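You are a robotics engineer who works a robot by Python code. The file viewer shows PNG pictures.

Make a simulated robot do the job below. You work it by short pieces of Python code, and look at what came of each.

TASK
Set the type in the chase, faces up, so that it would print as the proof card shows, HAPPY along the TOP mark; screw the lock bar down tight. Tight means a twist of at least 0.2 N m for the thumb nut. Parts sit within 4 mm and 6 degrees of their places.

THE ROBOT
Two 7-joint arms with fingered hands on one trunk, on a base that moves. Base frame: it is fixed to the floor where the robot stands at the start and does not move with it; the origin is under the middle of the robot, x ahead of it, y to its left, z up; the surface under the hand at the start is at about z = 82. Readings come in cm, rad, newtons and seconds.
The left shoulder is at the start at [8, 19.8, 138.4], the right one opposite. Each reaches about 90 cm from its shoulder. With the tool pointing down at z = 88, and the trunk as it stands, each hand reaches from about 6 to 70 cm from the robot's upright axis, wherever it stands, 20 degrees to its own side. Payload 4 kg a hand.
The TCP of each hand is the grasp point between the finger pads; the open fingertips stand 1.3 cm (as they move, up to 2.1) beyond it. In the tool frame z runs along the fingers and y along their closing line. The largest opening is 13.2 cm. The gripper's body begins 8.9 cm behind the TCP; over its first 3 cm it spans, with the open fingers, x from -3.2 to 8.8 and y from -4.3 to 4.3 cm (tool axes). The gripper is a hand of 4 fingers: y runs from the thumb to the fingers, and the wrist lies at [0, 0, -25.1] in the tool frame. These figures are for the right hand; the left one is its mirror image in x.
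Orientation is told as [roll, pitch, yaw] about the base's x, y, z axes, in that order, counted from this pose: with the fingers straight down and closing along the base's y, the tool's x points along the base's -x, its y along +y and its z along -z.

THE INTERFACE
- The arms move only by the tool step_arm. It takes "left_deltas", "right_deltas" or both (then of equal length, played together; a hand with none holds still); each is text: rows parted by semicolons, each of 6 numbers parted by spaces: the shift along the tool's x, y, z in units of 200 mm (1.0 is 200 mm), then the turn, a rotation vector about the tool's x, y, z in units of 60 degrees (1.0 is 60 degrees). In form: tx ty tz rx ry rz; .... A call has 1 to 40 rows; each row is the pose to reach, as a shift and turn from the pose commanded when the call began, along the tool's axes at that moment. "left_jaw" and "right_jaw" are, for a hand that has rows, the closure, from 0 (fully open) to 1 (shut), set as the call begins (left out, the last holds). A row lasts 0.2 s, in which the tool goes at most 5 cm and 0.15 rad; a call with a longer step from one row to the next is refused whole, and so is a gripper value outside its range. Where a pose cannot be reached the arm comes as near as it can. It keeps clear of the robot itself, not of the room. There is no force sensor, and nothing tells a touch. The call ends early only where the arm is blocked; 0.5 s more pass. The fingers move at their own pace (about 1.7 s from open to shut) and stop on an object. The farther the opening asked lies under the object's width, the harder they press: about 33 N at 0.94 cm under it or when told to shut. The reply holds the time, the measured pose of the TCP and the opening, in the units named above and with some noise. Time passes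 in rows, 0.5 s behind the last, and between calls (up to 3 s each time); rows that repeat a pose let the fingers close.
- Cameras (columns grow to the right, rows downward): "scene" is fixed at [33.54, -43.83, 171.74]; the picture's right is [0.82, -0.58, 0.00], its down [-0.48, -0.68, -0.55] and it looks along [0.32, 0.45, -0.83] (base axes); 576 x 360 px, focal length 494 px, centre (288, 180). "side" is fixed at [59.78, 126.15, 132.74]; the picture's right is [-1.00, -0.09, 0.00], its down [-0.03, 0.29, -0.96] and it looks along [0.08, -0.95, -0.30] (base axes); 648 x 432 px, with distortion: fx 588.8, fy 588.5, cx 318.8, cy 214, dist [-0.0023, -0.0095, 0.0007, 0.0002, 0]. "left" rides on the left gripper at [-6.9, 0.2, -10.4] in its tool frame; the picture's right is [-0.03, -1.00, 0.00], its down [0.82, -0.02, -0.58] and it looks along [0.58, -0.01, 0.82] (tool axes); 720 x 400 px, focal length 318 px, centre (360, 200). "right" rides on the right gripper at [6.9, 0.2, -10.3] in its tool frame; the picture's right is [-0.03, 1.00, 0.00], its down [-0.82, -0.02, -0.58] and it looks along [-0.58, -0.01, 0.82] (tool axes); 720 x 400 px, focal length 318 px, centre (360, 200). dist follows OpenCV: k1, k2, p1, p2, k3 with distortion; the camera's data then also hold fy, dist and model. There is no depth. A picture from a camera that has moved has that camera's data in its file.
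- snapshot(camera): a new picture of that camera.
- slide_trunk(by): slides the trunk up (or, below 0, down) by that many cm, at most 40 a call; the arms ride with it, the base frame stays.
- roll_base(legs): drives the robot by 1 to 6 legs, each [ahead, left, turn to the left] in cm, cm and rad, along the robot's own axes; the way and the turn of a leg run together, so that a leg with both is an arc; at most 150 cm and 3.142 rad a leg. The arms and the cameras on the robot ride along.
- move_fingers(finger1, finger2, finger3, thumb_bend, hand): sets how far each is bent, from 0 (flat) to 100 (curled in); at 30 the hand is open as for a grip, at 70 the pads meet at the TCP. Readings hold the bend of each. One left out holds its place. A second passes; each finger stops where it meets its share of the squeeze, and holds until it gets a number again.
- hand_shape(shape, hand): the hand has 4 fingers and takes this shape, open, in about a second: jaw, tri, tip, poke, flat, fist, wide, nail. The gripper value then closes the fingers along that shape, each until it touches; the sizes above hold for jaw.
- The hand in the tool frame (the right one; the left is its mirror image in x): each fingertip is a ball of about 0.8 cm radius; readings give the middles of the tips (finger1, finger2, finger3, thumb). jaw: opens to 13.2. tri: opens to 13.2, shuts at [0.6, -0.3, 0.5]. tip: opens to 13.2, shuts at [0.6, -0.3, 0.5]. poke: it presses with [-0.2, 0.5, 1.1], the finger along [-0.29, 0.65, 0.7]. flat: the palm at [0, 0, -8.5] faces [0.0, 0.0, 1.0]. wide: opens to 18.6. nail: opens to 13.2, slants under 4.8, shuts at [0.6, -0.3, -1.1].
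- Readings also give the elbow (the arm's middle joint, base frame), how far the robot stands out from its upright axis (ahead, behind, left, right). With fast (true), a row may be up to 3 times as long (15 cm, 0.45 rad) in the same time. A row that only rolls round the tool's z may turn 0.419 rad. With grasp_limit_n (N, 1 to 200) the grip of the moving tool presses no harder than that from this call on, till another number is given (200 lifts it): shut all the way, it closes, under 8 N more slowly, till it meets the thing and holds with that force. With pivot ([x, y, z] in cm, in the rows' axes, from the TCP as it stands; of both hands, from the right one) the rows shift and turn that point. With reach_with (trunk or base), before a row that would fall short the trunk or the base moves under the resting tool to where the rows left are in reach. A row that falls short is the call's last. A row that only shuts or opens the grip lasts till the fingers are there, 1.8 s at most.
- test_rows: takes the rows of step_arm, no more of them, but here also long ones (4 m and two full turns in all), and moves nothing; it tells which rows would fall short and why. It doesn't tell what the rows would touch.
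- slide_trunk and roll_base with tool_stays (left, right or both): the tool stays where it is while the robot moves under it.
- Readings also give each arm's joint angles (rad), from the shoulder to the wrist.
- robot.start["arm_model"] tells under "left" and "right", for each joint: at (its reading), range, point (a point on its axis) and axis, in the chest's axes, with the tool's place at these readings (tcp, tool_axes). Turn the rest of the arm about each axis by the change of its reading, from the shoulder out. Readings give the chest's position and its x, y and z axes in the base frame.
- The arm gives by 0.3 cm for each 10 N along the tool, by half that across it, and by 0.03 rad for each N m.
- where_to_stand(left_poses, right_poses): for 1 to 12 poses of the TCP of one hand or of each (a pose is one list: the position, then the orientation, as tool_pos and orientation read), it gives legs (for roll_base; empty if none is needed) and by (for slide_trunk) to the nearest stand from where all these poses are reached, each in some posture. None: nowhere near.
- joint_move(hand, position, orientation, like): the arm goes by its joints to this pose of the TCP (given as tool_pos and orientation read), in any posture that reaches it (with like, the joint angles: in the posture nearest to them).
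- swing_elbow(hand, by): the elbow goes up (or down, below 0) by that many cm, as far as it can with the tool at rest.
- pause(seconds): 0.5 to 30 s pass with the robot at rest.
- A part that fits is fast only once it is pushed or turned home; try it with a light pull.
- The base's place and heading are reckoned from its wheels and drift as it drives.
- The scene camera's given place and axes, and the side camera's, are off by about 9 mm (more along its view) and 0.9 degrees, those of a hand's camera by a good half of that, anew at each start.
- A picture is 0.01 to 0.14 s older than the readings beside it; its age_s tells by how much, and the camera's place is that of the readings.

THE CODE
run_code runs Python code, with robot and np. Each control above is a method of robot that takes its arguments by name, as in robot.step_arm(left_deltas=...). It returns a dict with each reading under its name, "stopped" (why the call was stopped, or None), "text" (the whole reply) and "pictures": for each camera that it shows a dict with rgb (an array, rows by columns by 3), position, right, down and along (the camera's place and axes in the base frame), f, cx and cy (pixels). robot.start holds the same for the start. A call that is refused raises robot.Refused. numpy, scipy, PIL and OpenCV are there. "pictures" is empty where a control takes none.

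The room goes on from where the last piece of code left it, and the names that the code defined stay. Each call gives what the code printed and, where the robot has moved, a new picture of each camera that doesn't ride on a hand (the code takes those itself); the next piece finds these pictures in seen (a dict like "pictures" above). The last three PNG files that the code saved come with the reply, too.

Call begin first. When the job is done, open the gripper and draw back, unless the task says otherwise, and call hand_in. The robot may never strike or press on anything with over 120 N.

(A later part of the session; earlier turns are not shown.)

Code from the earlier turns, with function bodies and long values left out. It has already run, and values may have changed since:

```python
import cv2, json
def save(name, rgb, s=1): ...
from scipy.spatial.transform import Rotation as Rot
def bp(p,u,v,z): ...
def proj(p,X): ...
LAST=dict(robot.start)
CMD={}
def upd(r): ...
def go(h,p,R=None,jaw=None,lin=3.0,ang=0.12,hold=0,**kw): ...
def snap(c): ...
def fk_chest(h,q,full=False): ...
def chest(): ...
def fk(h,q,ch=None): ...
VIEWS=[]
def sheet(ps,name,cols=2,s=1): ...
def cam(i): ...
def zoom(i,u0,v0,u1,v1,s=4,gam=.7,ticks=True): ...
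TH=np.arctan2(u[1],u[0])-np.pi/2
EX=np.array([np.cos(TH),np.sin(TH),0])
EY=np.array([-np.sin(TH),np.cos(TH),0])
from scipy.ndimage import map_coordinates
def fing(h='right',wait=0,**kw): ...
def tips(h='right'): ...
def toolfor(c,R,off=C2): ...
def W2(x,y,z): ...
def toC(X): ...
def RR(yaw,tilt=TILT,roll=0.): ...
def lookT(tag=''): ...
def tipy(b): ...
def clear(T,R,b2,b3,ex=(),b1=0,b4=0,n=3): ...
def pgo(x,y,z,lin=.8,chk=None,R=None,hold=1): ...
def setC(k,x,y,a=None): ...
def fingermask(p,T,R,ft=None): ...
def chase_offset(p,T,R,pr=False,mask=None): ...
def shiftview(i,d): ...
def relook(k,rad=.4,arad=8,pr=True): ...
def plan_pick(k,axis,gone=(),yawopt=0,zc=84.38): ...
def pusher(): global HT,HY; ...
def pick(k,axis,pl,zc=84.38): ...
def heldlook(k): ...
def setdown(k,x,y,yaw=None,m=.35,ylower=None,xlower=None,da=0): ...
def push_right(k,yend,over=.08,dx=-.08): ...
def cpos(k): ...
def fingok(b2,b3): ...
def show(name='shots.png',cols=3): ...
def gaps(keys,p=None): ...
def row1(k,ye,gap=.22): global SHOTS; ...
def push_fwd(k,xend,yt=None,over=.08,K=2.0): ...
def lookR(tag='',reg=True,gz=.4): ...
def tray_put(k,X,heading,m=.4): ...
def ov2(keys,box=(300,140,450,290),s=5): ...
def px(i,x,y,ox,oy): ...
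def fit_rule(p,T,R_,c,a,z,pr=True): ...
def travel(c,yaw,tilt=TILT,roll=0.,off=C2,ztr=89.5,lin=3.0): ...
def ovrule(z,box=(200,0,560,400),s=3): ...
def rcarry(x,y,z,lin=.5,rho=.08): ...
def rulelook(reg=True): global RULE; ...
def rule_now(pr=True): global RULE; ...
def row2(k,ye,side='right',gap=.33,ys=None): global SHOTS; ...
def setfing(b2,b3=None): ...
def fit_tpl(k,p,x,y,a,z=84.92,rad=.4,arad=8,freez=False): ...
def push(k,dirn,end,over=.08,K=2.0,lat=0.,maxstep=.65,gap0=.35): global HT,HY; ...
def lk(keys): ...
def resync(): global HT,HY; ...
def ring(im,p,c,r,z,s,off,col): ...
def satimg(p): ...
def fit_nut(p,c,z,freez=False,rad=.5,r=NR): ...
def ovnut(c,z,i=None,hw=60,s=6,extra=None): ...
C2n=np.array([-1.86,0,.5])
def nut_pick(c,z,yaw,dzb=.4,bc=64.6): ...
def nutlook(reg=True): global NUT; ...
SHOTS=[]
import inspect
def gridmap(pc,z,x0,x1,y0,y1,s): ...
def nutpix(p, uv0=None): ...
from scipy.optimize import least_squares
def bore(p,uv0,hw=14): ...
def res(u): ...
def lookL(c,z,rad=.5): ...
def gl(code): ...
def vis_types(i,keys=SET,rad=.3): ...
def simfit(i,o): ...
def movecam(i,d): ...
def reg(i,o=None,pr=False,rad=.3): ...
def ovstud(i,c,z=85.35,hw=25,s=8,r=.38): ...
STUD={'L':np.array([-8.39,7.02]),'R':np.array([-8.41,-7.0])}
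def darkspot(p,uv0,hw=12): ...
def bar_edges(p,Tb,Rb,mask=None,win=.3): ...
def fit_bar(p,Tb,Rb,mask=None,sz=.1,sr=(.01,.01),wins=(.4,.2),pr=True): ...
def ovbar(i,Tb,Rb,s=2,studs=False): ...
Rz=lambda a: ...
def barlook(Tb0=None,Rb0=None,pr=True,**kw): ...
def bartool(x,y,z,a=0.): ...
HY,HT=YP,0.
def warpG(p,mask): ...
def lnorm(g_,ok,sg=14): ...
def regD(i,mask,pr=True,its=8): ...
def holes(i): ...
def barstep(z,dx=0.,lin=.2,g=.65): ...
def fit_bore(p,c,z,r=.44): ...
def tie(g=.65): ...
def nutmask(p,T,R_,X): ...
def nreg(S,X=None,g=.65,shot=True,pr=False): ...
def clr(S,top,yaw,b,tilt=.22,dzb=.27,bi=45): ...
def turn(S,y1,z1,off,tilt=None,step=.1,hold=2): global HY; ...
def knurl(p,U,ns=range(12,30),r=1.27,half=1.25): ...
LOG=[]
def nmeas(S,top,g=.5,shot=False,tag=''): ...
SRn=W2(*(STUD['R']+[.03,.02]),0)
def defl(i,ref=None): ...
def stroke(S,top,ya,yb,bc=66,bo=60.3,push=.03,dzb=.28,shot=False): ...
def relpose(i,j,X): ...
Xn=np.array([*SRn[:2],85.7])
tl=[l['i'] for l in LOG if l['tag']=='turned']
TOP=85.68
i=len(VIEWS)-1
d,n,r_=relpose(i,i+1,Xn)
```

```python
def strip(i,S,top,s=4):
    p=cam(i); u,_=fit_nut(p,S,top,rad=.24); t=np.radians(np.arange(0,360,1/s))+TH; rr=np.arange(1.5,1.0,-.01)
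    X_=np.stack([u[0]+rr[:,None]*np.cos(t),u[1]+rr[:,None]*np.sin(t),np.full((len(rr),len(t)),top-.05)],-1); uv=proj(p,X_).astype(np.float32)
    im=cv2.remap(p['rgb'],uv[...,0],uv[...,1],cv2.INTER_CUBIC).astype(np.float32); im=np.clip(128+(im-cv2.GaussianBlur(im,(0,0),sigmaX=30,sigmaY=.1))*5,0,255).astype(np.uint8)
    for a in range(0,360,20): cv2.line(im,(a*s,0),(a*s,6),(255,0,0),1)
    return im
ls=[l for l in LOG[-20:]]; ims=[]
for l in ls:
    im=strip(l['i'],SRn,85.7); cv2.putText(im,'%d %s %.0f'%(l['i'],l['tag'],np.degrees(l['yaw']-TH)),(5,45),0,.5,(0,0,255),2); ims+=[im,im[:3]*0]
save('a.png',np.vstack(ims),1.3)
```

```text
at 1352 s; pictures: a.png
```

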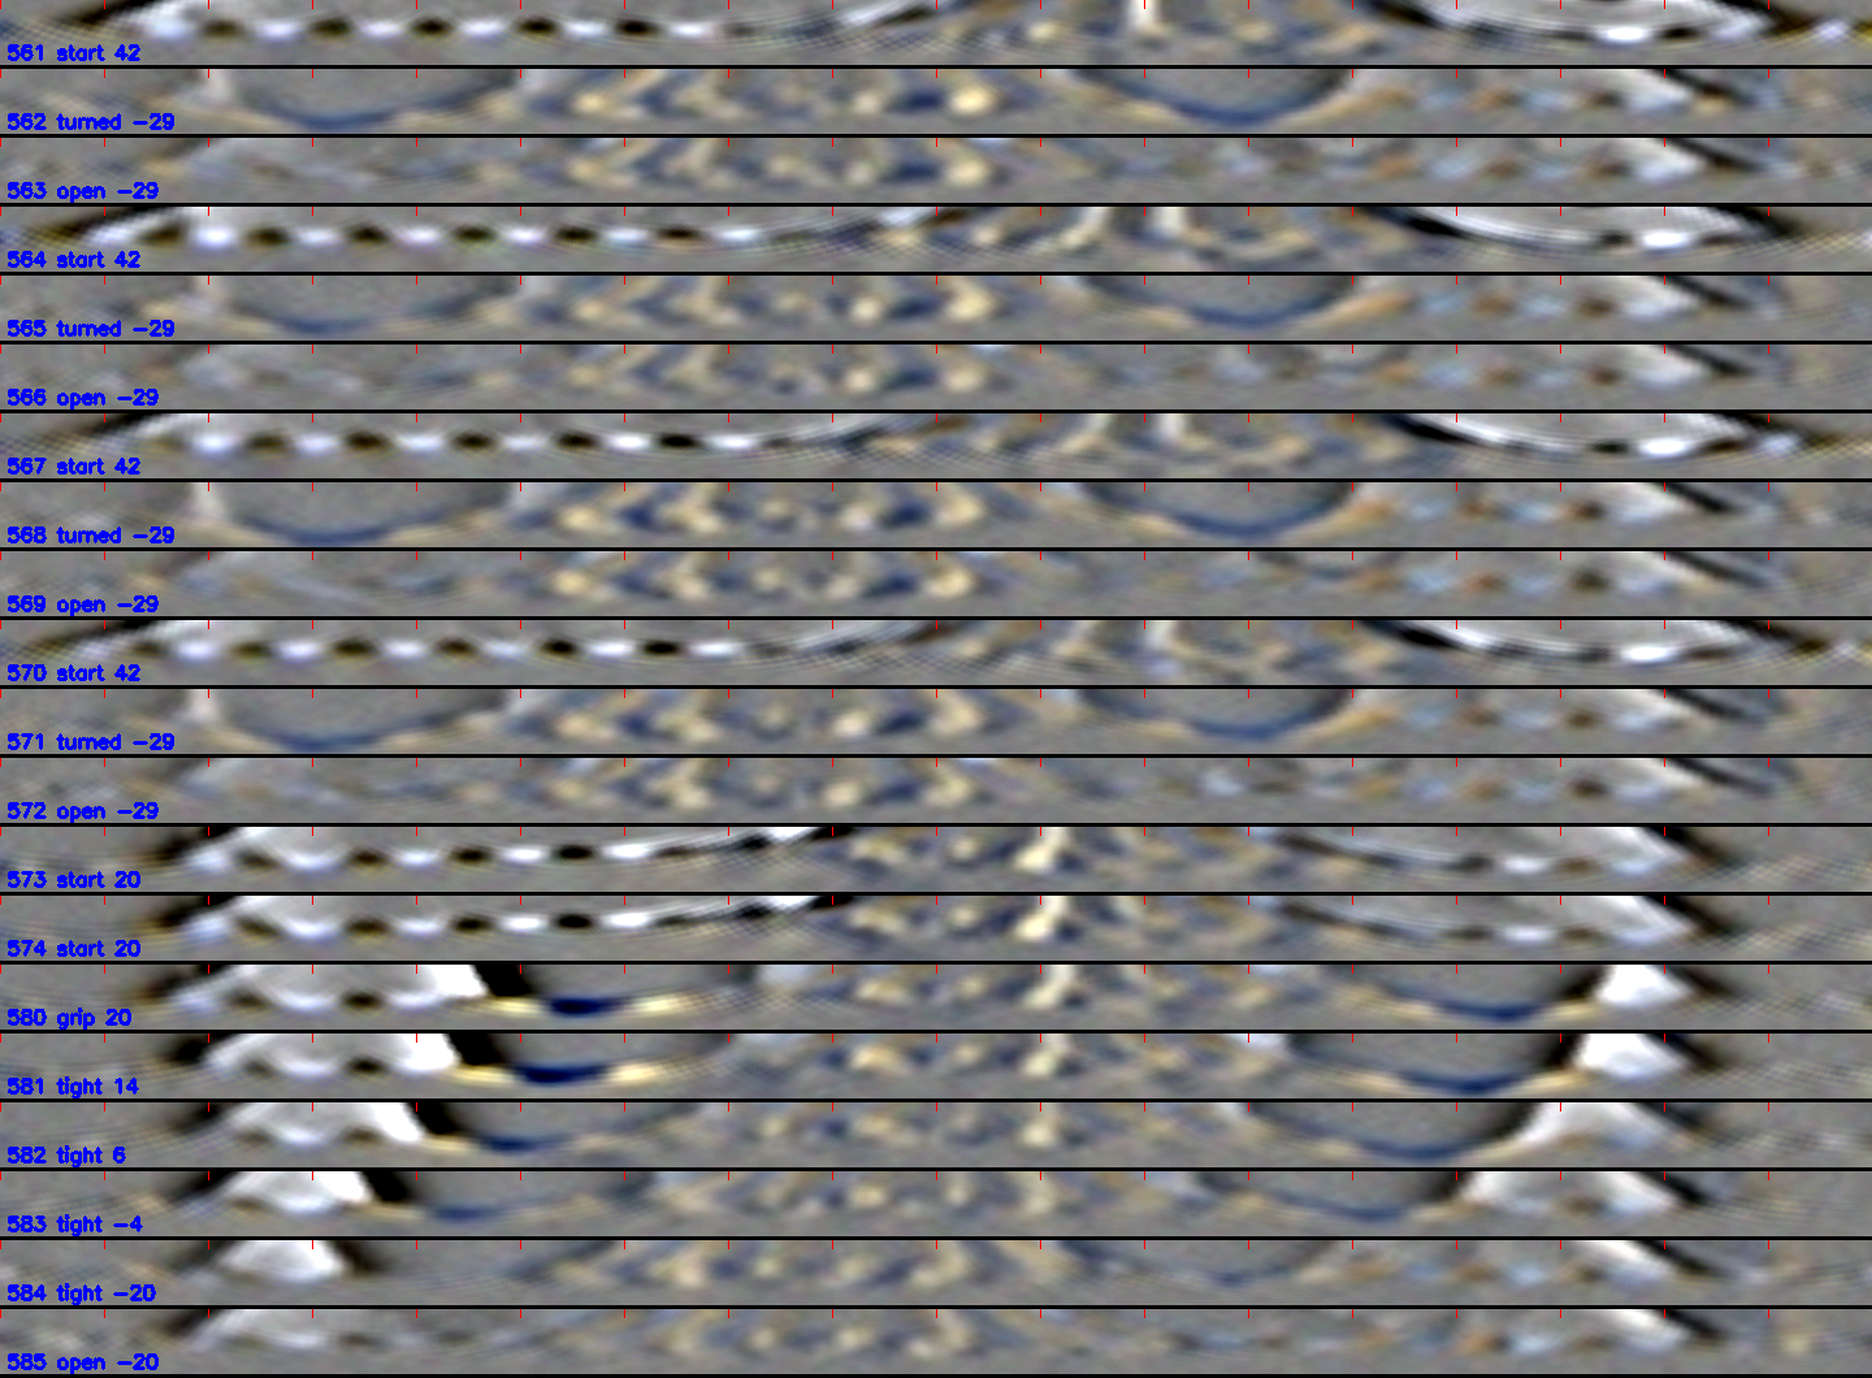

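```python
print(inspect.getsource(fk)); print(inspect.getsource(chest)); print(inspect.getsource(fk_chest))
qa=[-0.195, -0.183, 0.298, 1.67, 2.154, 2.627, 0.946]; qb=[-0.194, -0.182, 0.3, 1.669, 2.152, 2.627, 0.944]
try:
    A_=fk('right',np.array(qa)); B_=fk('right',np.array(qb)); print(B_[0]-A_[0],Rot.from_matrix(B_[1]@A_[1].T).as_rotvec())
except Exception as e_: print(e_)
print(LAST['text'])
```

```text
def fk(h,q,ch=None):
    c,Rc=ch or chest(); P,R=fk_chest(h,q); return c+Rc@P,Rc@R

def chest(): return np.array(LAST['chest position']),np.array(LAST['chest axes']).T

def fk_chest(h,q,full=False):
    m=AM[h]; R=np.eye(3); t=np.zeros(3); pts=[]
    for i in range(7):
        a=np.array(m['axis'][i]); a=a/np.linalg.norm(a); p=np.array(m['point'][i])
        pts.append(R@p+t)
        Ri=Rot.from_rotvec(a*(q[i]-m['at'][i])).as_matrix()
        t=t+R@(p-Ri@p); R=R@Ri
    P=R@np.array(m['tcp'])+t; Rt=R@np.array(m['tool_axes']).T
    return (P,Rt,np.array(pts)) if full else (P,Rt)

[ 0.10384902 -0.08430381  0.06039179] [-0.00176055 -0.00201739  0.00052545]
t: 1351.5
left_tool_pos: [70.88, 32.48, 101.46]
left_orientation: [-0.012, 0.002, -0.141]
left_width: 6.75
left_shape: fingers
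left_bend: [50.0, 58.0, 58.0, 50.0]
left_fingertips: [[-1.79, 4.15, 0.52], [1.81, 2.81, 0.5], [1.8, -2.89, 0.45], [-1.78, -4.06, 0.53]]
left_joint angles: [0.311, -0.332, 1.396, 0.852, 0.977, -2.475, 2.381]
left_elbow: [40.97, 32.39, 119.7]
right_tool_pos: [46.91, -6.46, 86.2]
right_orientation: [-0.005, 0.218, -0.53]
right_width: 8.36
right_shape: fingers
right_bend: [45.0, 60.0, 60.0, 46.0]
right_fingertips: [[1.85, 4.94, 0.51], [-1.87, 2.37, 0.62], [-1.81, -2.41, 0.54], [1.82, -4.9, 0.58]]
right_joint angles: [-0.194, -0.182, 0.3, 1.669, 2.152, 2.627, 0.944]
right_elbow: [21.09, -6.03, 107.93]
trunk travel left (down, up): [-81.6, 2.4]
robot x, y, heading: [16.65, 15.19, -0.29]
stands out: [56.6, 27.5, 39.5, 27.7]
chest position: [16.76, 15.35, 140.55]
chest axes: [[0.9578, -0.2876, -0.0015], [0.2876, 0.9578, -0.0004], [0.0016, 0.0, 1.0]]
at 1352 s; pictures: none, as the robot has not moved
```

```python
SRn=W2(*(STUD['R']+[.05,.02]),0); TOP=85.7
def hz(tag=''):
    p,(T,R_)=lookT('nut'); i=len(VIEWS)-1; regD(i,nutmask(p,T,R_,np.array([*SRn[:2],TOP])),pr=False); T,R_=VIEWS[i]['tool']; Tc,Rc=CMD['right']
    f=tips()[1:3]; B_=T+R_@f.mean(0)
    print('  %s lag'%tag,np.round([(T-Tc)@EX,(T-Tc)@EY,(T-Tc)[2]],2),'read dz %.2f'%(LAST['right_tool_pos'][2]-Tc[2]),'hand z %.2f ball z %.2f'%(T[2],B_[2]),f.tolist()); return T-Tc,B_[2]
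turn(SRn,TH+np.radians(25),TOP-.1,C2n,step=.135,hold=1); nmeas(SRn,TOP,tag='start',g=.7)
turn(SRn,TH+np.radians(25),TOP-.1,C2n,step=.135,hold=1); hz('open')
fing(finger2=75,finger3=75,wait=.5); hz('grip'); SHOTS.clear()
for k in range(1,7):
    go('right',CMD['right'][0]+[0,0,-.17],CMD['right'][1],lin=.1,hold=0); lag,bz=hz('push %.2f'%(.17*k)); SHOTS.append(zoom(len(VIEWS)-1,255,170,505,280,3,.7))
    if bz<85.2 or lag[2]>.8: break
go('right',CMD['right'][0]+[0,0,lag[2]],CMD['right'][1],lin=.2,hold=0); hz('relaxed')
fing(finger2=60.3,finger3=60.3,wait=.5); hz('open'); show(cols=2)
```

```text
start yaw 25 top 85.82 off [0.07 0.  ] knurl -5.1 (0.36) hand [-0.   -0.03 -0.05] dyaw 0.0010 f [[-1.87, 2.37], [-1.81, -2.41]]
  open lag [-0.    0.06 -0.01] read dz 0.02 hand z 86.48 ball z 85.52 [[-1.87, 2.37, 0.62], [-1.81, -2.41, 0.54]]
  grip lag [-0.01  0.06 -0.  ] read dz 0.03 hand z 86.49 ball z 85.61 [[-1.81, 1.85, 0.45], [-1.87, -1.77, 0.52]]
  push 0.17 lag [0.02 0.03 0.11] read dz 0.12 hand z 86.44 ball z 85.56 [[-1.81, 1.85, 0.45], [-1.87, -1.77, 0.52]]
  push 0.34 lag [0.06 0.05 0.22] read dz 0.26 hand z 86.38 ball z 85.50 [[-1.81, 1.85, 0.45], [-1.87, -1.77, 0.52]]
  push 0.51 lag [0.06 0.03 0.31] read dz 0.51 hand z 86.30 ball z 85.43 [[-1.81, 1.85, 0.45], [-1.87, -1.77, 0.52]]
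  push 0.68 lag [0.07 0.04 0.42] read dz 0.49 hand z 86.23 ball z 85.37 [[-1.81, 1.85, 0.45], [-1.87, -1.77, 0.52]]
  push 0.85 lag [0.1  0.02 0.52] read dz 0.53 hand z 86.17 ball z 85.35 [[-1.81, 1.85, 0.45], [-1.83, -1.85, 0.43]]
  push 1.02 lag [0.14 0.05 0.57] read dz 0.70 hand z 86.05 ball z 85.28 [[-1.75, 1.74, 0.37], [-1.83, -1.85, 0.43]]
  relaxed lag [0.14 0.03 0.18] read dz 0.17 hand z 86.23 ball z 85.32 [[-1.81, 1.86, 0.62], [-1.83, -1.85, 0.43]]
  open lag [0.12 0.08 0.09] read dz 0.18 hand z 86.14 ball z 85.26 [[-1.82, 2.58, 0.43], [-1.84, -2.51, 0.56]]
at 1362 s; pictures: scene, side, shots.png
```

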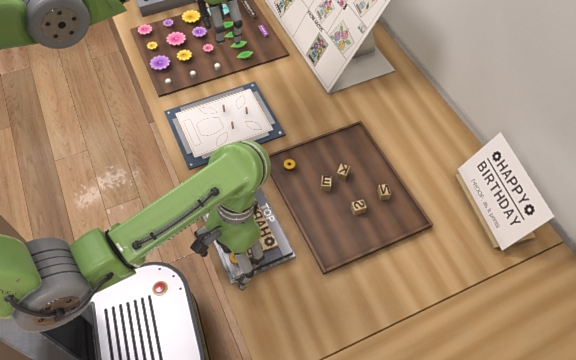

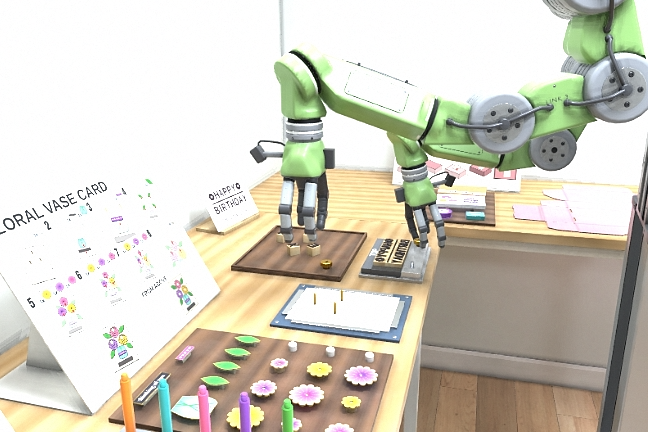

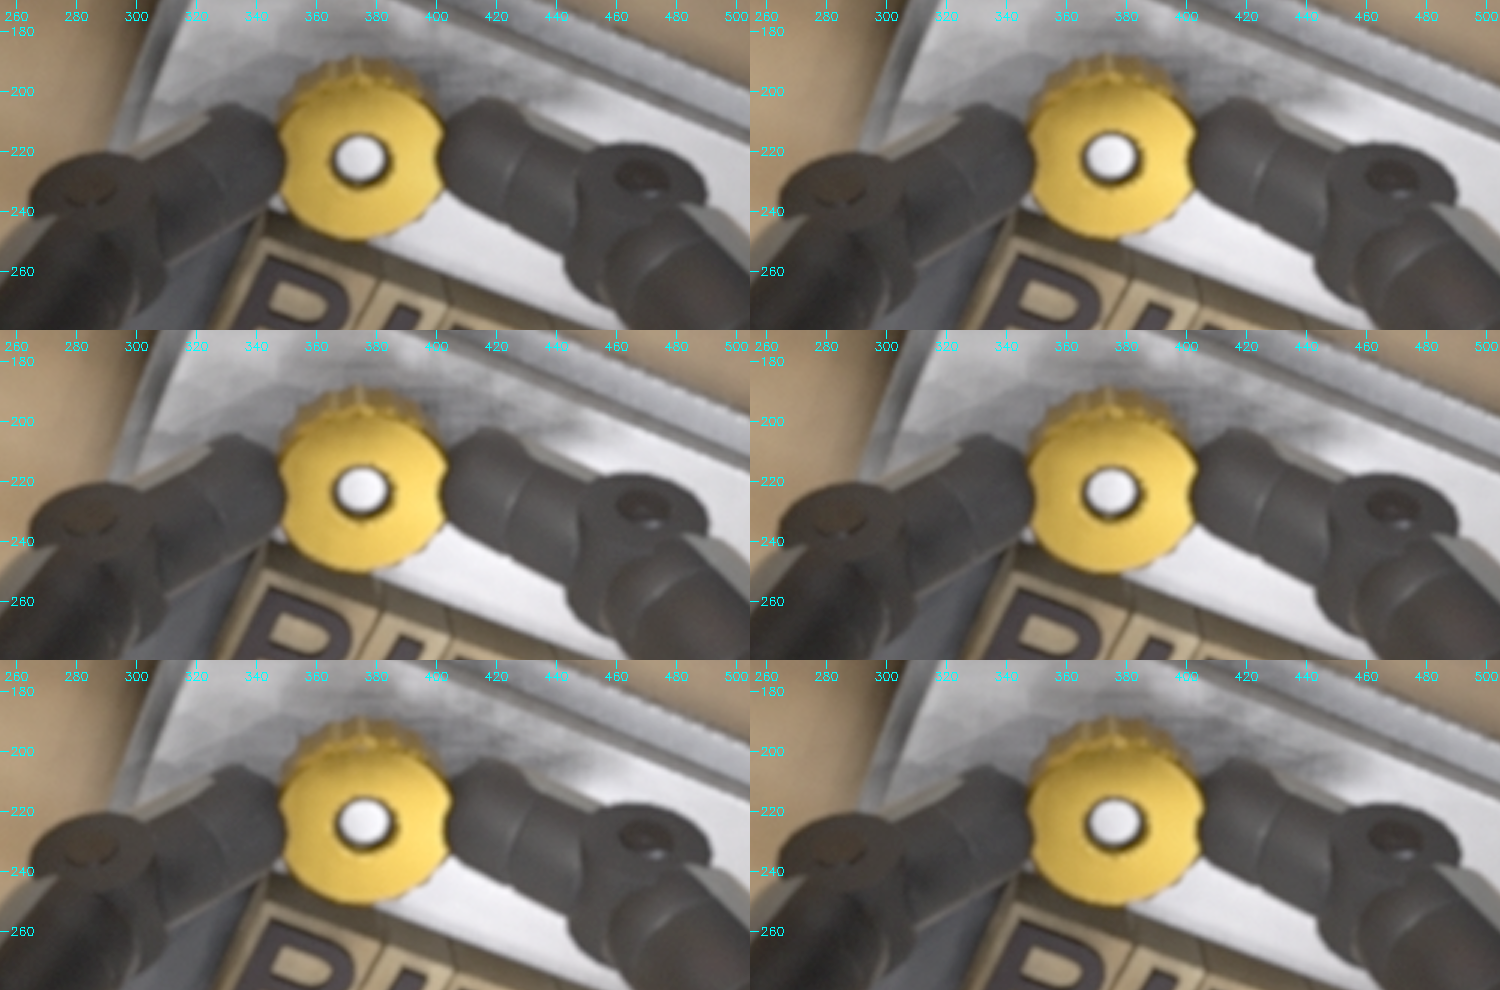

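```python
tie(.7); go('right',CMD['right'][0]+[0,0,5],CMD['right'][1],lin=1,hold=0)
ims=[]
for sh in('tip','tri'):
    upd(robot.hand_shape(shape=sh,hand='right')); upd(robot.pause(seconds=1.5)); print(sh,tips().tolist(),LAST['right_width'],LAST['right_bend'])
    for j in(.6,.72,.82):
        go('right',*CMD['right'],jaw=j,hold=6); print('  ',j,tips().tolist(),LAST['right_width'],LAST['right_bend'])
    ims.append(snap('right')['rgb']); ims.append(cv2.resize(snap('side')['rgb'][150:283,300:540],(720,400),interpolation=cv2.INTER_CUBIC))
sheet(ims,'a.png',2,1.3)
```

```text
tip [[1.82, 7.39, 0.47], [-1.75, 7.22, 0.58], [-1.77, -7.39, 0.55], [1.89, -7.36, 0.57]] 13.18 [30.0, 30.0, 30.0, 30.0]
   0.6 [[1.77, 3.39, 0.48], [-1.81, 3.37, 0.42], [-1.85, -3.48, 0.55], [1.83, -3.42, 0.54]] 5.31 [54.0, 54.0, 54.0, 54.0]
   0.72 [[1.77, 2.62, 0.46], [-1.77, 2.62, 0.5], [-1.75, -2.63, 0.52], [1.77, -2.64, 0.43]] 3.73 [59.0, 59.0, 59.0, 59.0]
   0.82 [[1.83, 1.95, 0.45], [-1.84, 2.05, 0.5], [-1.79, -2.02, 0.39], [1.88, -1.88, 0.48]] 2.34 [63.0, 63.0, 63.0, 63.0]
tri [[1.72, 7.45, 0.49], [-1.79, 7.37, 0.54], [-1.82, -7.46, 0.51], [1.93, -7.44, 0.56]] 13.18 [30.0, 30.0, 30.0, 30.0]
   0.6 [[1.83, 3.31, 0.56], [-1.79, 3.43, 0.47], [-1.83, -3.35, 0.54], [1.87, -3.49, 0.49]] 5.32 [54.0, 54.0, 54.0, 54.0]
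   0.72 [[1.78, 2.56, 0.58], [-1.75, 2.65, 0.5], [-1.86, -2.63, 0.51], [1.78, -2.58, 0.49]] 3.67 [59.0, 59.0, 59.0, 59.0]
   0.82 [[1.86, 1.93, 0.63], [-1.87, 2.03, 0.51], [-1.82, -1.99, 0.58], [1.81, -1.99, 0.44]] 2.34 [63.0, 63.0, 63.0, 63.0]
at 1383 s; pictures: scene, side, a.png
```

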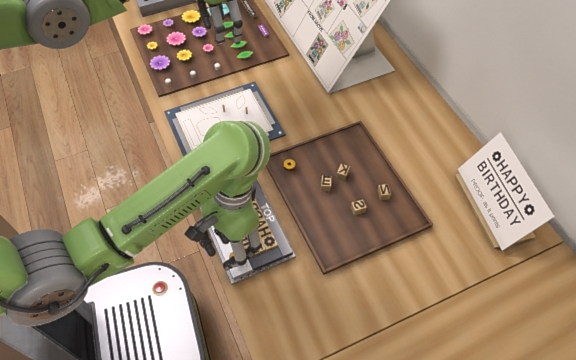

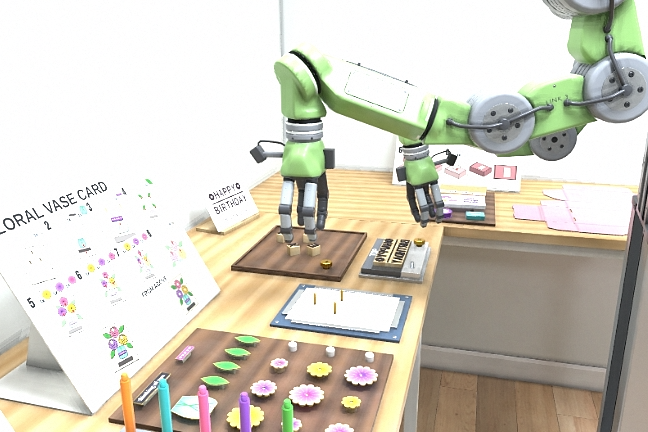

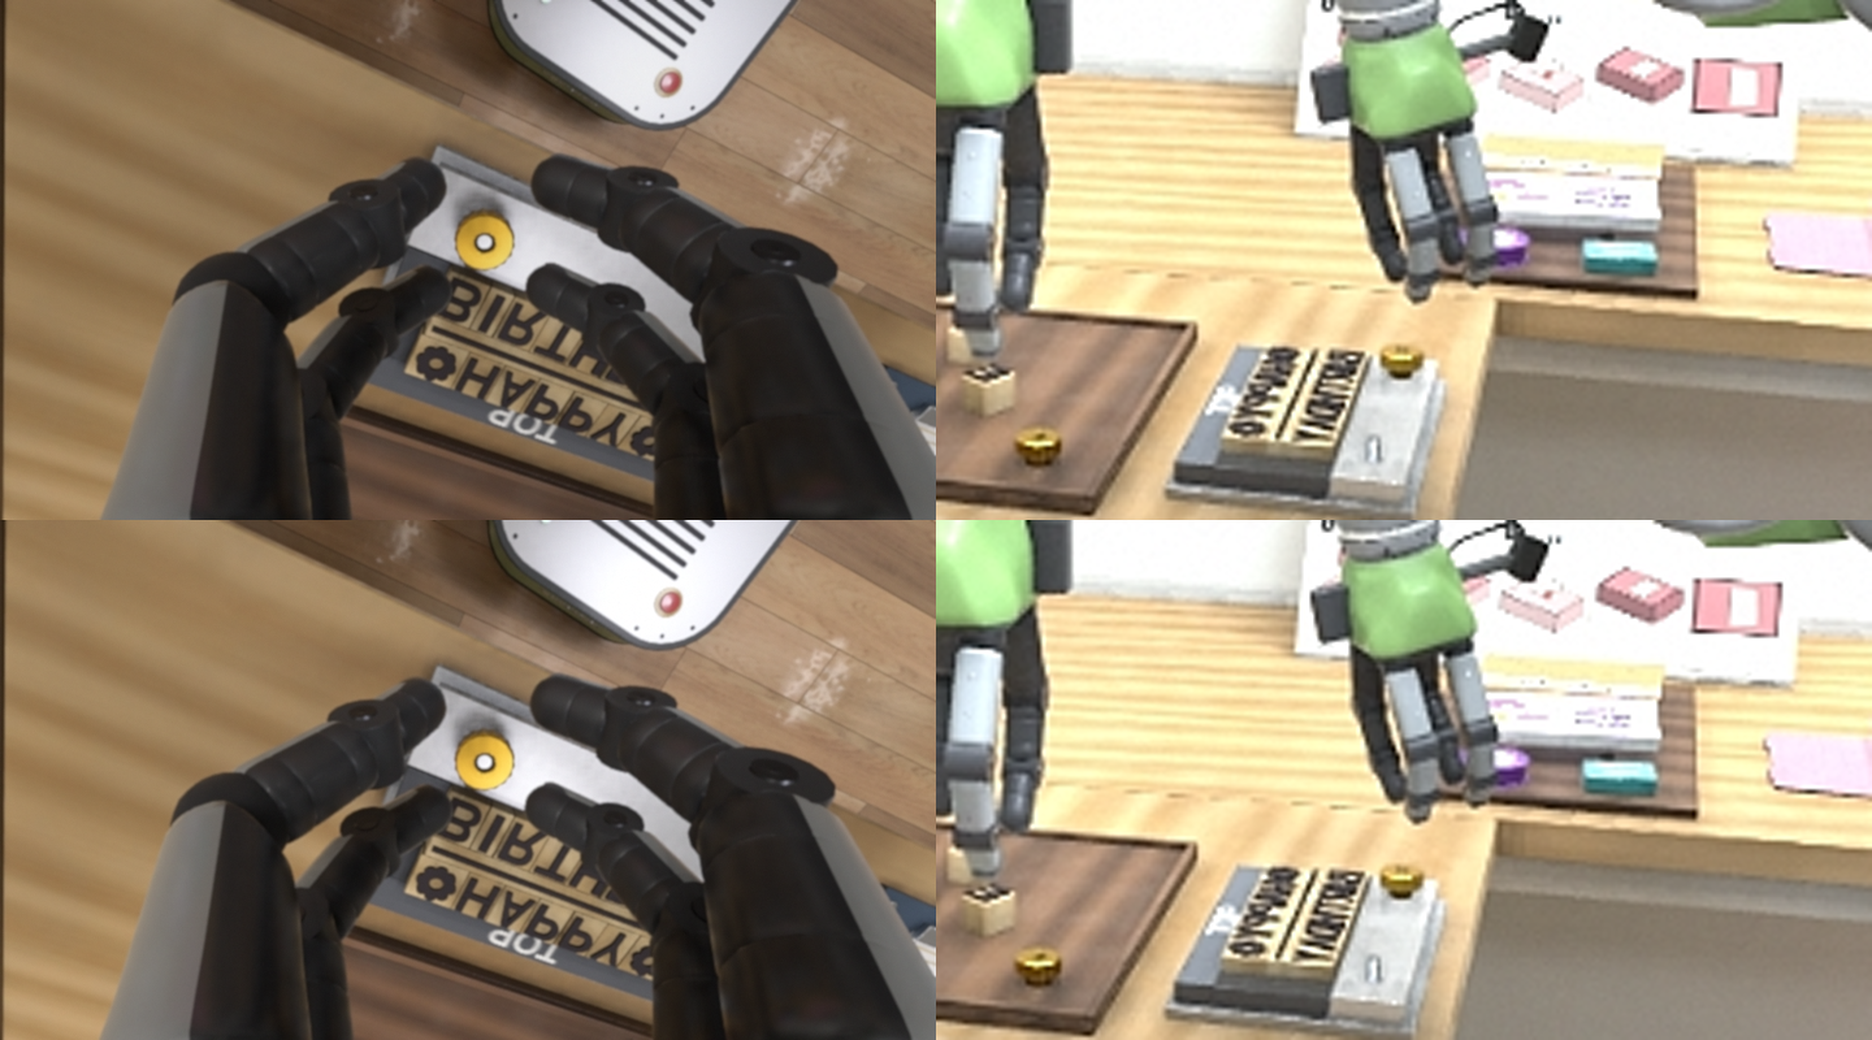

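```python
upd(robot.hand_shape(shape='jaw',hand='right')); upd(robot.pause(seconds=1.)); go('right',*CMD['right'],jaw=.735,hold=7); print(tips().tolist())
def fmask2(p,T,R_,X): return nutmask(p,T,R_,X)
def twist(S,top,ya,dy=8,dzb=.4,jc=.93,mode='jaw',shot=False):
    Xn=np.array([*S[:2],top])
    turn(S,TH+np.radians(ya),top-dzb,C2n,step=.135,hold=1); lookT(); i=len(VIEWS)-1; regD(i,nutmask(cam(i),*VIEWS[i]['tool'],Xn),pr=False); tie(.5)
    u,_=fit_nut(cam(i),Xn,top,rad=.24); K0=knurl(cam(i),np.array([*u,top]),[18])[18]
    if mode=='jaw': Rr=RR(HY,HT); go('right',toolfor([*S[:2],top-dzb],Rr,C2n),Rr,jaw=jc,hold=4)
    else: fing(finger2=76,finger3=76,wait=.5)
    turn(S,TH+np.radians(ya-dy),top-dzb,C2n,step=.07,hold=0); lookT(); j=len(VIEWS)-1; f=tips()[1:3].tolist(); yr=LAST['right_orientation'][2]
    if shot: SHOTS.append(zoom(j,225,110,535,280,3,.7))
    if mode=='jaw': go('right',*CMD['right'],jaw=.735,hold=3)
    else: fing(finger2=60,finger3=60)
    lookT(); regD(j,nutmask(cam(j),*VIEWS[j]['tool'],Xn),pr=False); d,n,r_=relpose(j,j+1,Xn)
    print('  knurl before %.1f (%.2f) | spring-back'%(np.degrees(np.angle(K0))/18,abs(K0)),np.round(d[:3],2),np.round(d[3:],4),'twist %.2f'%(-d[5]/.03),f); return -d[5]/.03
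SHOTS.clear(); Rn=RR(HY,HT); go('right',toolfor([*SRn[:2],TOP+1.3],Rn,C2n),Rn,lin=1,hold=1); nmeas(SRn,TOP,tag='above'); go('right',toolfor([*SRn[:2],TOP-.4],Rn,C2n),Rn,lin=.5,hold=1)
tw=[twist(SRn,TOP,35,shot=k<4) for k in range(6)]; print(np.mean(tw),np.std(tw)); show(cols=2)
```

```text
[[1.8, 2.51, 0.56], [-1.73, 2.49, 0.43], [-1.81, -2.56, 0.57], [1.75, -2.53, 0.52]]
  above yaw 25 top 85.81 off [ 0.06 -0.  ] knurl -4.6 (0.17) hand [-0.06  0.   -0.04] dyaw 0.0035 f [[-1.73, 2.49], [-1.81, -2.56]]
  knurl before -1.8 (0.61) | spring-back [-0.19 -0.06 -0.14] [ 0.0052 -0.0174 -0.0092] twist 0.31 [[-1.81, 1.6, 0.41], [-1.89, -1.62, 0.34]]
  knurl before -2.4 (0.30) | spring-back [-0.16 -0.02 -0.1 ] [ 0.0025 -0.0119 -0.0044] twist 0.15 [[-1.83, 1.57, 0.4], [-1.82, -1.6, 0.36]]
  knurl before -3.7 (0.20) | spring-back [0.42 0.14 0.13] [ 0.0002 -0.005  -0.0019] twist 0.06 [[-1.8, 1.58, 0.48], [-1.82, -1.6, 0.44]]
  knurl before -2.0 (0.52) | spring-back [0.31 0.09 0.13] [ 0.001  -0.0058 -0.001 ] twist 0.03 [[-1.84, 1.68, 0.36], [-1.8, -1.6, 0.37]]
  knurl before -2.8 (0.42) | spring-back [0.31 0.1  0.16] [ 0.001  -0.0052 -0.0014] twist 0.05 [[-1.86, 1.54, 0.43], [-1.77, -1.68, 0.31]]
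  knurl before -4.3 (0.40) | spring-back [0.11 0.02 0.05] [-0.     -0.0017 -0.0024] twist 0.08 [[-1.82, 1.8, 0.49], [-1.82, -1.84, 0.55]]
0.1129528168952809 0.09380310907671782
at 1424 s; pictures: scene, side, shots.png
```

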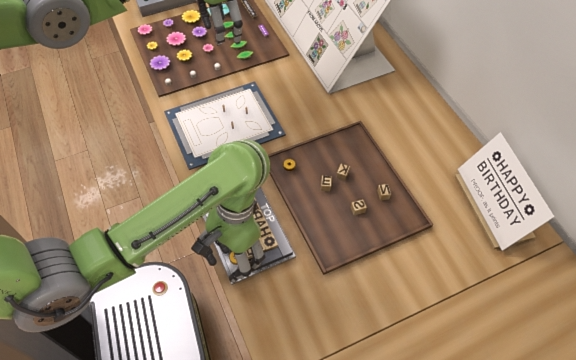

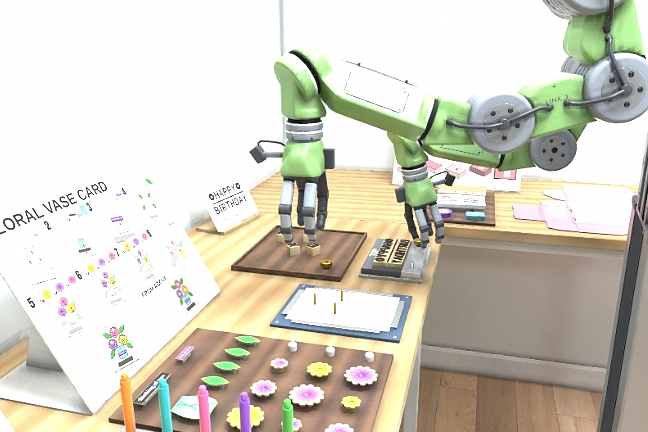

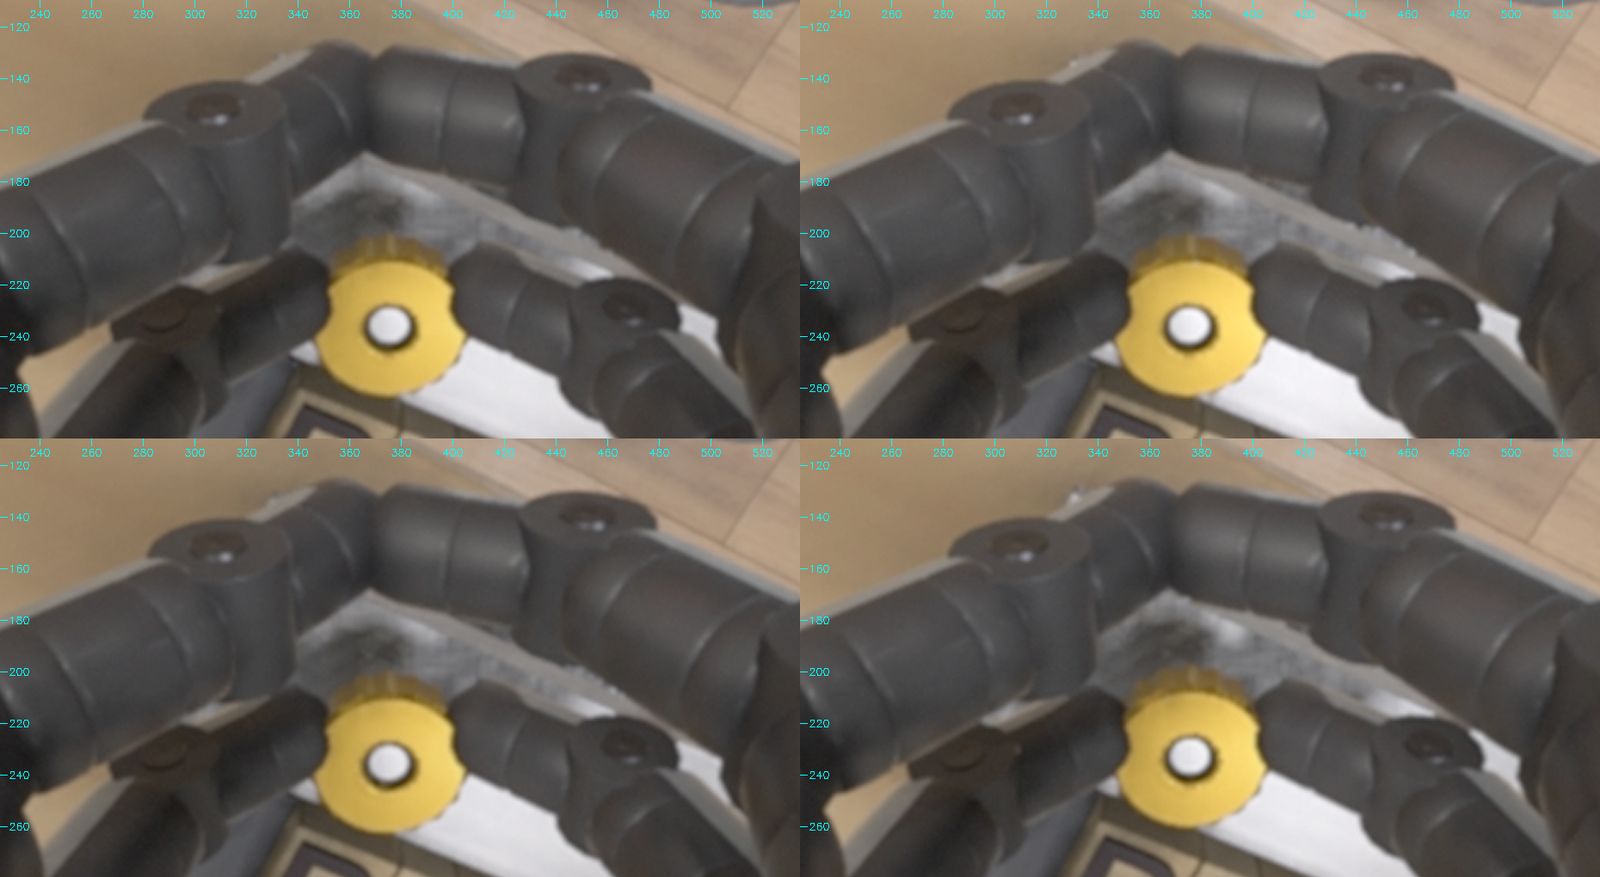

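```python
def knurl2(i,S,top,a0,a1):
    p=cam(i); u,_=fit_nut(p,S,top,rad=.24); t=TH+np.radians(np.arange(a0,a1,.5)); g_=0
    for rr in(1.2,1.24,1.28,1.32):
        uv=proj(p,np.stack([u[0]+rr*np.cos(t),u[1]+rr*np.sin(t),np.full(len(t),top-.05)],1)); g_=g_+map_coordinates(p['rgb'][...,2].astype(float),[uv[:,1],uv[:,0]],order=3)
    tt=t-t.mean(); w=np.hanning(len(t))**.5; A=np.stack([np.cos(18*(t-TH)),np.sin(18*(t-TH))]+[tt**k for k in range(5)],1); c=np.linalg.lstsq(A*w[:,None],g_*w,rcond=None)[0]
    return round(np.degrees(np.arctan2(c[1],c[0]))/18,1),round(np.hypot(*c[:2])/4,1)
print([knurl2(l['i'],SRn,85.7,50,135) for l in LOG if l['tag']=='start' and abs(l['yaw']-TH-np.radians(42))<.01][-9:])
C2c=np.array([-1.75,0,.5])
def hard(S,top,ya,yb,off=C2c,dzb=.38,jc=.9,step=.12,kn=(50,135)):
    Xn=np.array([*S[:2],top])
    turn(S,TH+np.radians(ya),top-dzb,off,step=.135,hold=1); lookT(); i=len(VIEWS)-1; regD(i,nutmask(cam(i),*VIEWS[i]['tool'],Xn),pr=False); tie(.5); k0=knurl2(i,S,top,*kn)
    Rr=RR(HY,HT); go('right',toolfor([*S[:2],top-dzb],Rr,off),Rr,jaw=jc,hold=4); out=[]
    for ph in(0,1):
        if ph: turn(S,TH+np.radians(yb),top-dzb,off,step=step,hold=0)
        lookT(); j=len(VIEWS)-1; regD(j,nutmask(cam(j),*VIEWS[j]['tool'],Xn),pr=False); T,R_=VIEWS[j]['tool']; Tc,Rc=CMD['right']
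        out.append((np.round(Rc.T@(T-Tc),2).tolist(),round(Rot.from_matrix(R_@Rc.T).as_rotvec()[2],4),np.round(tips()[1:3,1],2).tolist())); SHOTS.append(zoom(j,255,170,505,280,3,.7))
    go('right',*CMD['right'],jaw=.735,hold=3); print('  knurl before',k0,'gripped',out[0],'turned',out[1])
SHOTS.clear()
for k in range(3): hard(SRn,TOP,42,12)
turn(SRn,TH+np.radians(42),TOP-.38,C2c,step=.135,hold=1); nmeas(SRn,TOP,tag='end'); print(knurl2(len(VIEWS)-1,SRn,TOP,50,135)); show(cols=2)
```

```text
[(np.float64(-5.5), np.float64(20.6)), (np.float64(-0.5), np.float64(17.4)), (np.float64(-5.8), np.float64(19.9)), (np.float64(2.1), np.float64(18.9)), (np.float64(3.6), np.float64(19.8)), (np.float64(-7.1), np.float64(20.2)), (np.float64(0.7), np.float64(19.4)), (np.float64(1.0), np.float64(19.5)), (np.float64(-2.3), np.float64(18.3))]
  knurl before (np.float64(-3.7), np.float64(20.9)) gripped ([-0.02, -0.01, 0.04], np.float64(0.0038), [1.81, -1.64]) turned ([-0.08, 0.02, 0.07], np.float64(0.0023), [1.71, -1.83])
  knurl before (np.float64(-3.7), np.float64(18.1)) gripped ([-0.02, -0.02, 0.02], np.float64(0.0029), [1.7, -1.72]) turned ([-0.26, -0.03, -0.04], np.float64(-0.0003), [1.65, -1.72])
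  knurl before (np.float64(-5.2), np.float64(19.8)) gripped ([0.04, -0.0, 0.03], np.float64(-0.0009), [1.79, -1.84]) turned ([-0.07, 0.01, 0.03], np.float64(-0.0009), [1.79, -1.86])
  end yaw 42 top 85.64 off [-0.01 -0.03] knurl -3.9 (0.70) hand [ 0.02  0.08 -0.01] dyaw -0.0026 f [[-1.83, 2.54], [-1.78, -2.56]]
(np.float64(-4.4), np.float64(19.4))
at 1446 s; pictures: scene, side, shots.png
```

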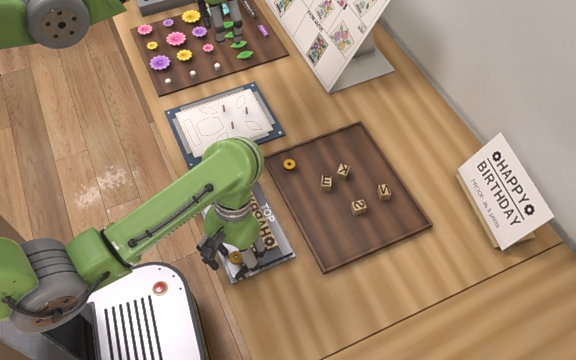

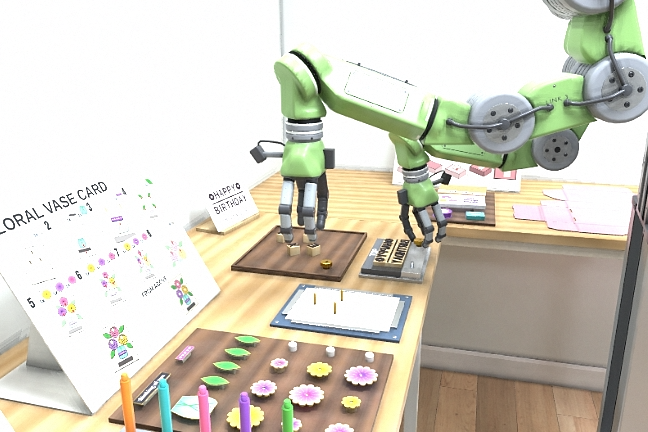

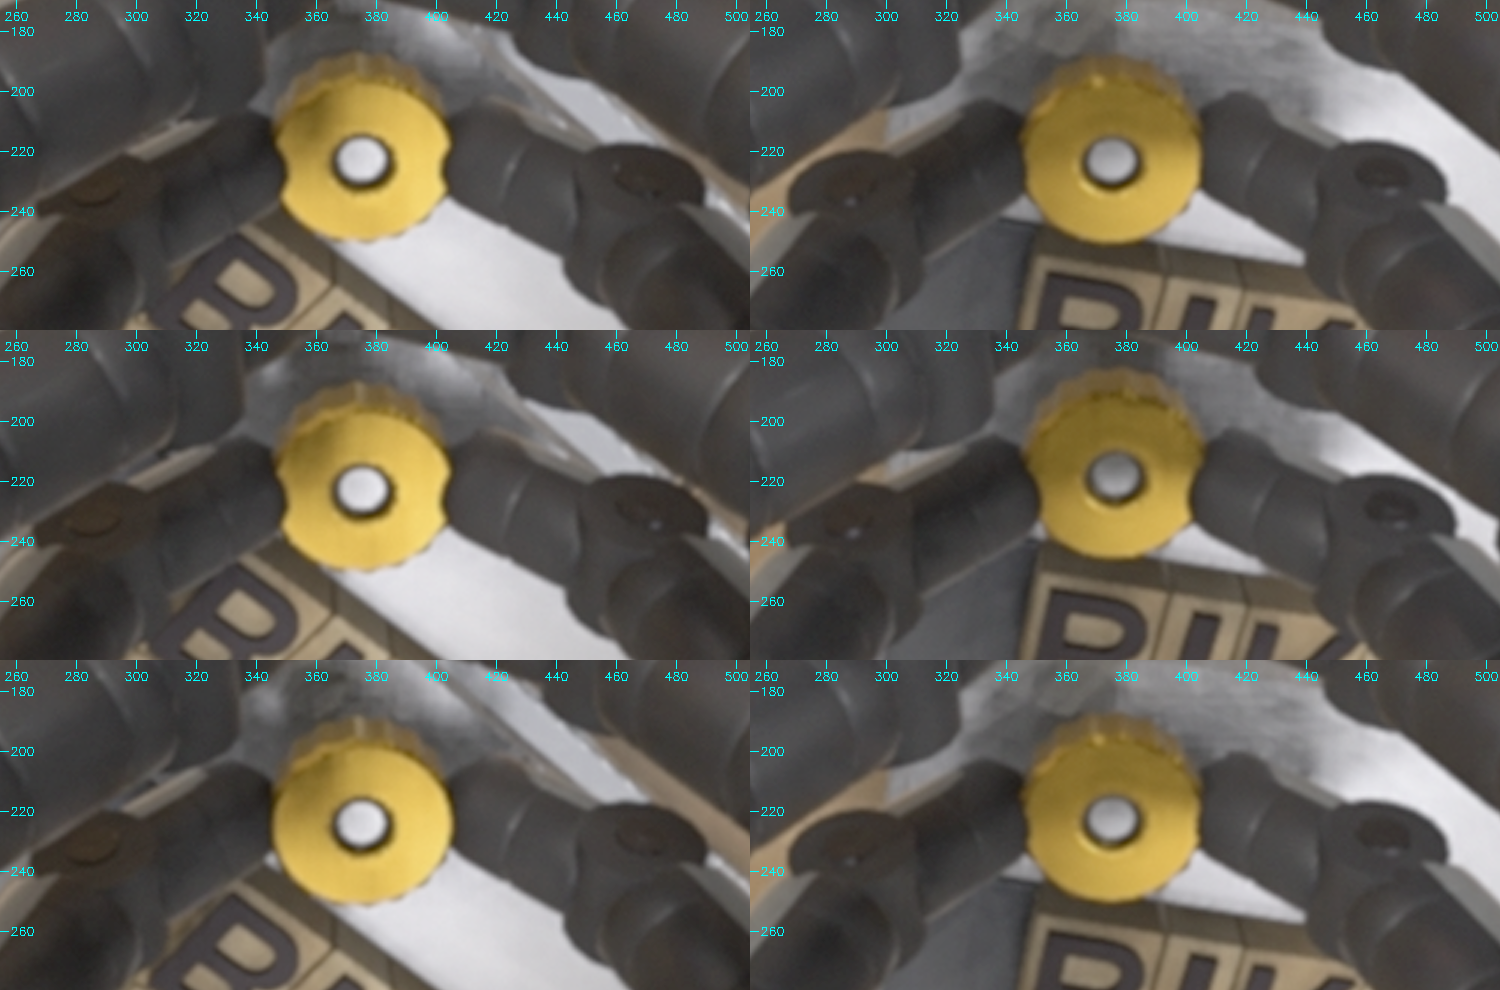

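```python
turn(SRn,TH+np.radians(25),TOP-.42,C2c,step=.135,hold=1)
fing(finger1=45,thumb_bend=45,finger2=60,finger3=60,wait=1.); nmeas(SRn,TOP,tag='start',g=.6)
C2c=np.array([-1.79,0,.5]); turn(SRn,HY,TOP-.42,C2c,hold=1); l0,_=hz('open')
for b in(64,66,70,76): fing(finger2=b,finger3=b)
hz('grip'); SHOTS.clear(); SHOTS.append(zoom(len(VIEWS)-1,255,170,505,280,3,.7)); i0=len(VIEWS)-1; tot=0
for k in range(1,8):
    go('right',CMD['right'][0]+[0,0,.25],CMD['right'][1],lin=.25,hold=0); tot+=.25; lag,bz=hz('pull %.2f'%tot); SHOTS.append(zoom(len(VIEWS)-1,255,170,505,280,3,.7))
    if abs(LAST['right_tool_pos'][2]-VIEWS[-1]['tool'][0][2])>.3: print('chase moved?'); break
    if bz>85.85 or lag[2]<-.9: break
go('right',CMD['right'][0]+[0,0,lag[2]],CMD['right'][1],lin=.3,hold=0); hz('relaxed')
fing(finger2=60,finger3=60,wait=.5); hz('open'); show(cols=2)
```

```text
start yaw 25 top 85.79 off [ 0.06 -0.01] knurl -3.6 (0.35) hand [0.01 0.02 0.  ] dyaw 0.0004 f [[-1.83, 2.54], [-1.78, -2.56]]
  open lag [ 0.05  0.04 -0.01] read dz 0.10 hand z 86.15 ball z 85.27 [[-1.83, 2.54, 0.52], [-1.78, -2.56, 0.48]]
  grip lag [0.1  0.04 0.17] read dz 0.40 hand z 86.33 ball z 85.20 [[-1.76, 1.8, 0.73], [-1.82, -1.89, 0.81]]
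  pull 0.25 lag [ 0.13  0.03 -0.03] read dz 0.04 hand z 86.38 ball z 85.13 [[-1.76, 1.76, 0.97], [-1.82, -1.89, 0.81]]
  pull 0.50 lag [ 0.09  0.01 -0.15] read dz -0.09 hand z 86.51 ball z 85.30 [[-1.79, 1.85, 0.86], [-1.82, -1.89, 0.81]]
  pull 0.75 lag [ 0.02 -0.02 -0.24] read dz -0.17 hand z 86.67 ball z 85.46 [[-1.79, 1.85, 0.86], [-1.82, -1.89, 0.81]]
  pull 1.00 lag [-0.   -0.04 -0.07] read dz 0.02 hand z 87.09 ball z 85.96 [[-1.72, 1.84, 0.89], [-1.74, -1.53, 0.65]]
  relaxed lag [0.05 0.01 0.23] read dz 0.22 hand z 87.32 ball z 86.24 [[-1.86, 1.39, 0.73], [-1.79, -1.39, 0.69]]
  open lag [ 0.02 -0.04 -0.02] read dz 0.01 hand z 87.07 ball z 86.10 [[-1.84, 2.58, 0.63], [-1.8, -2.37, 0.55]]
at 1458 s; pictures: scene, side, shots.png
```

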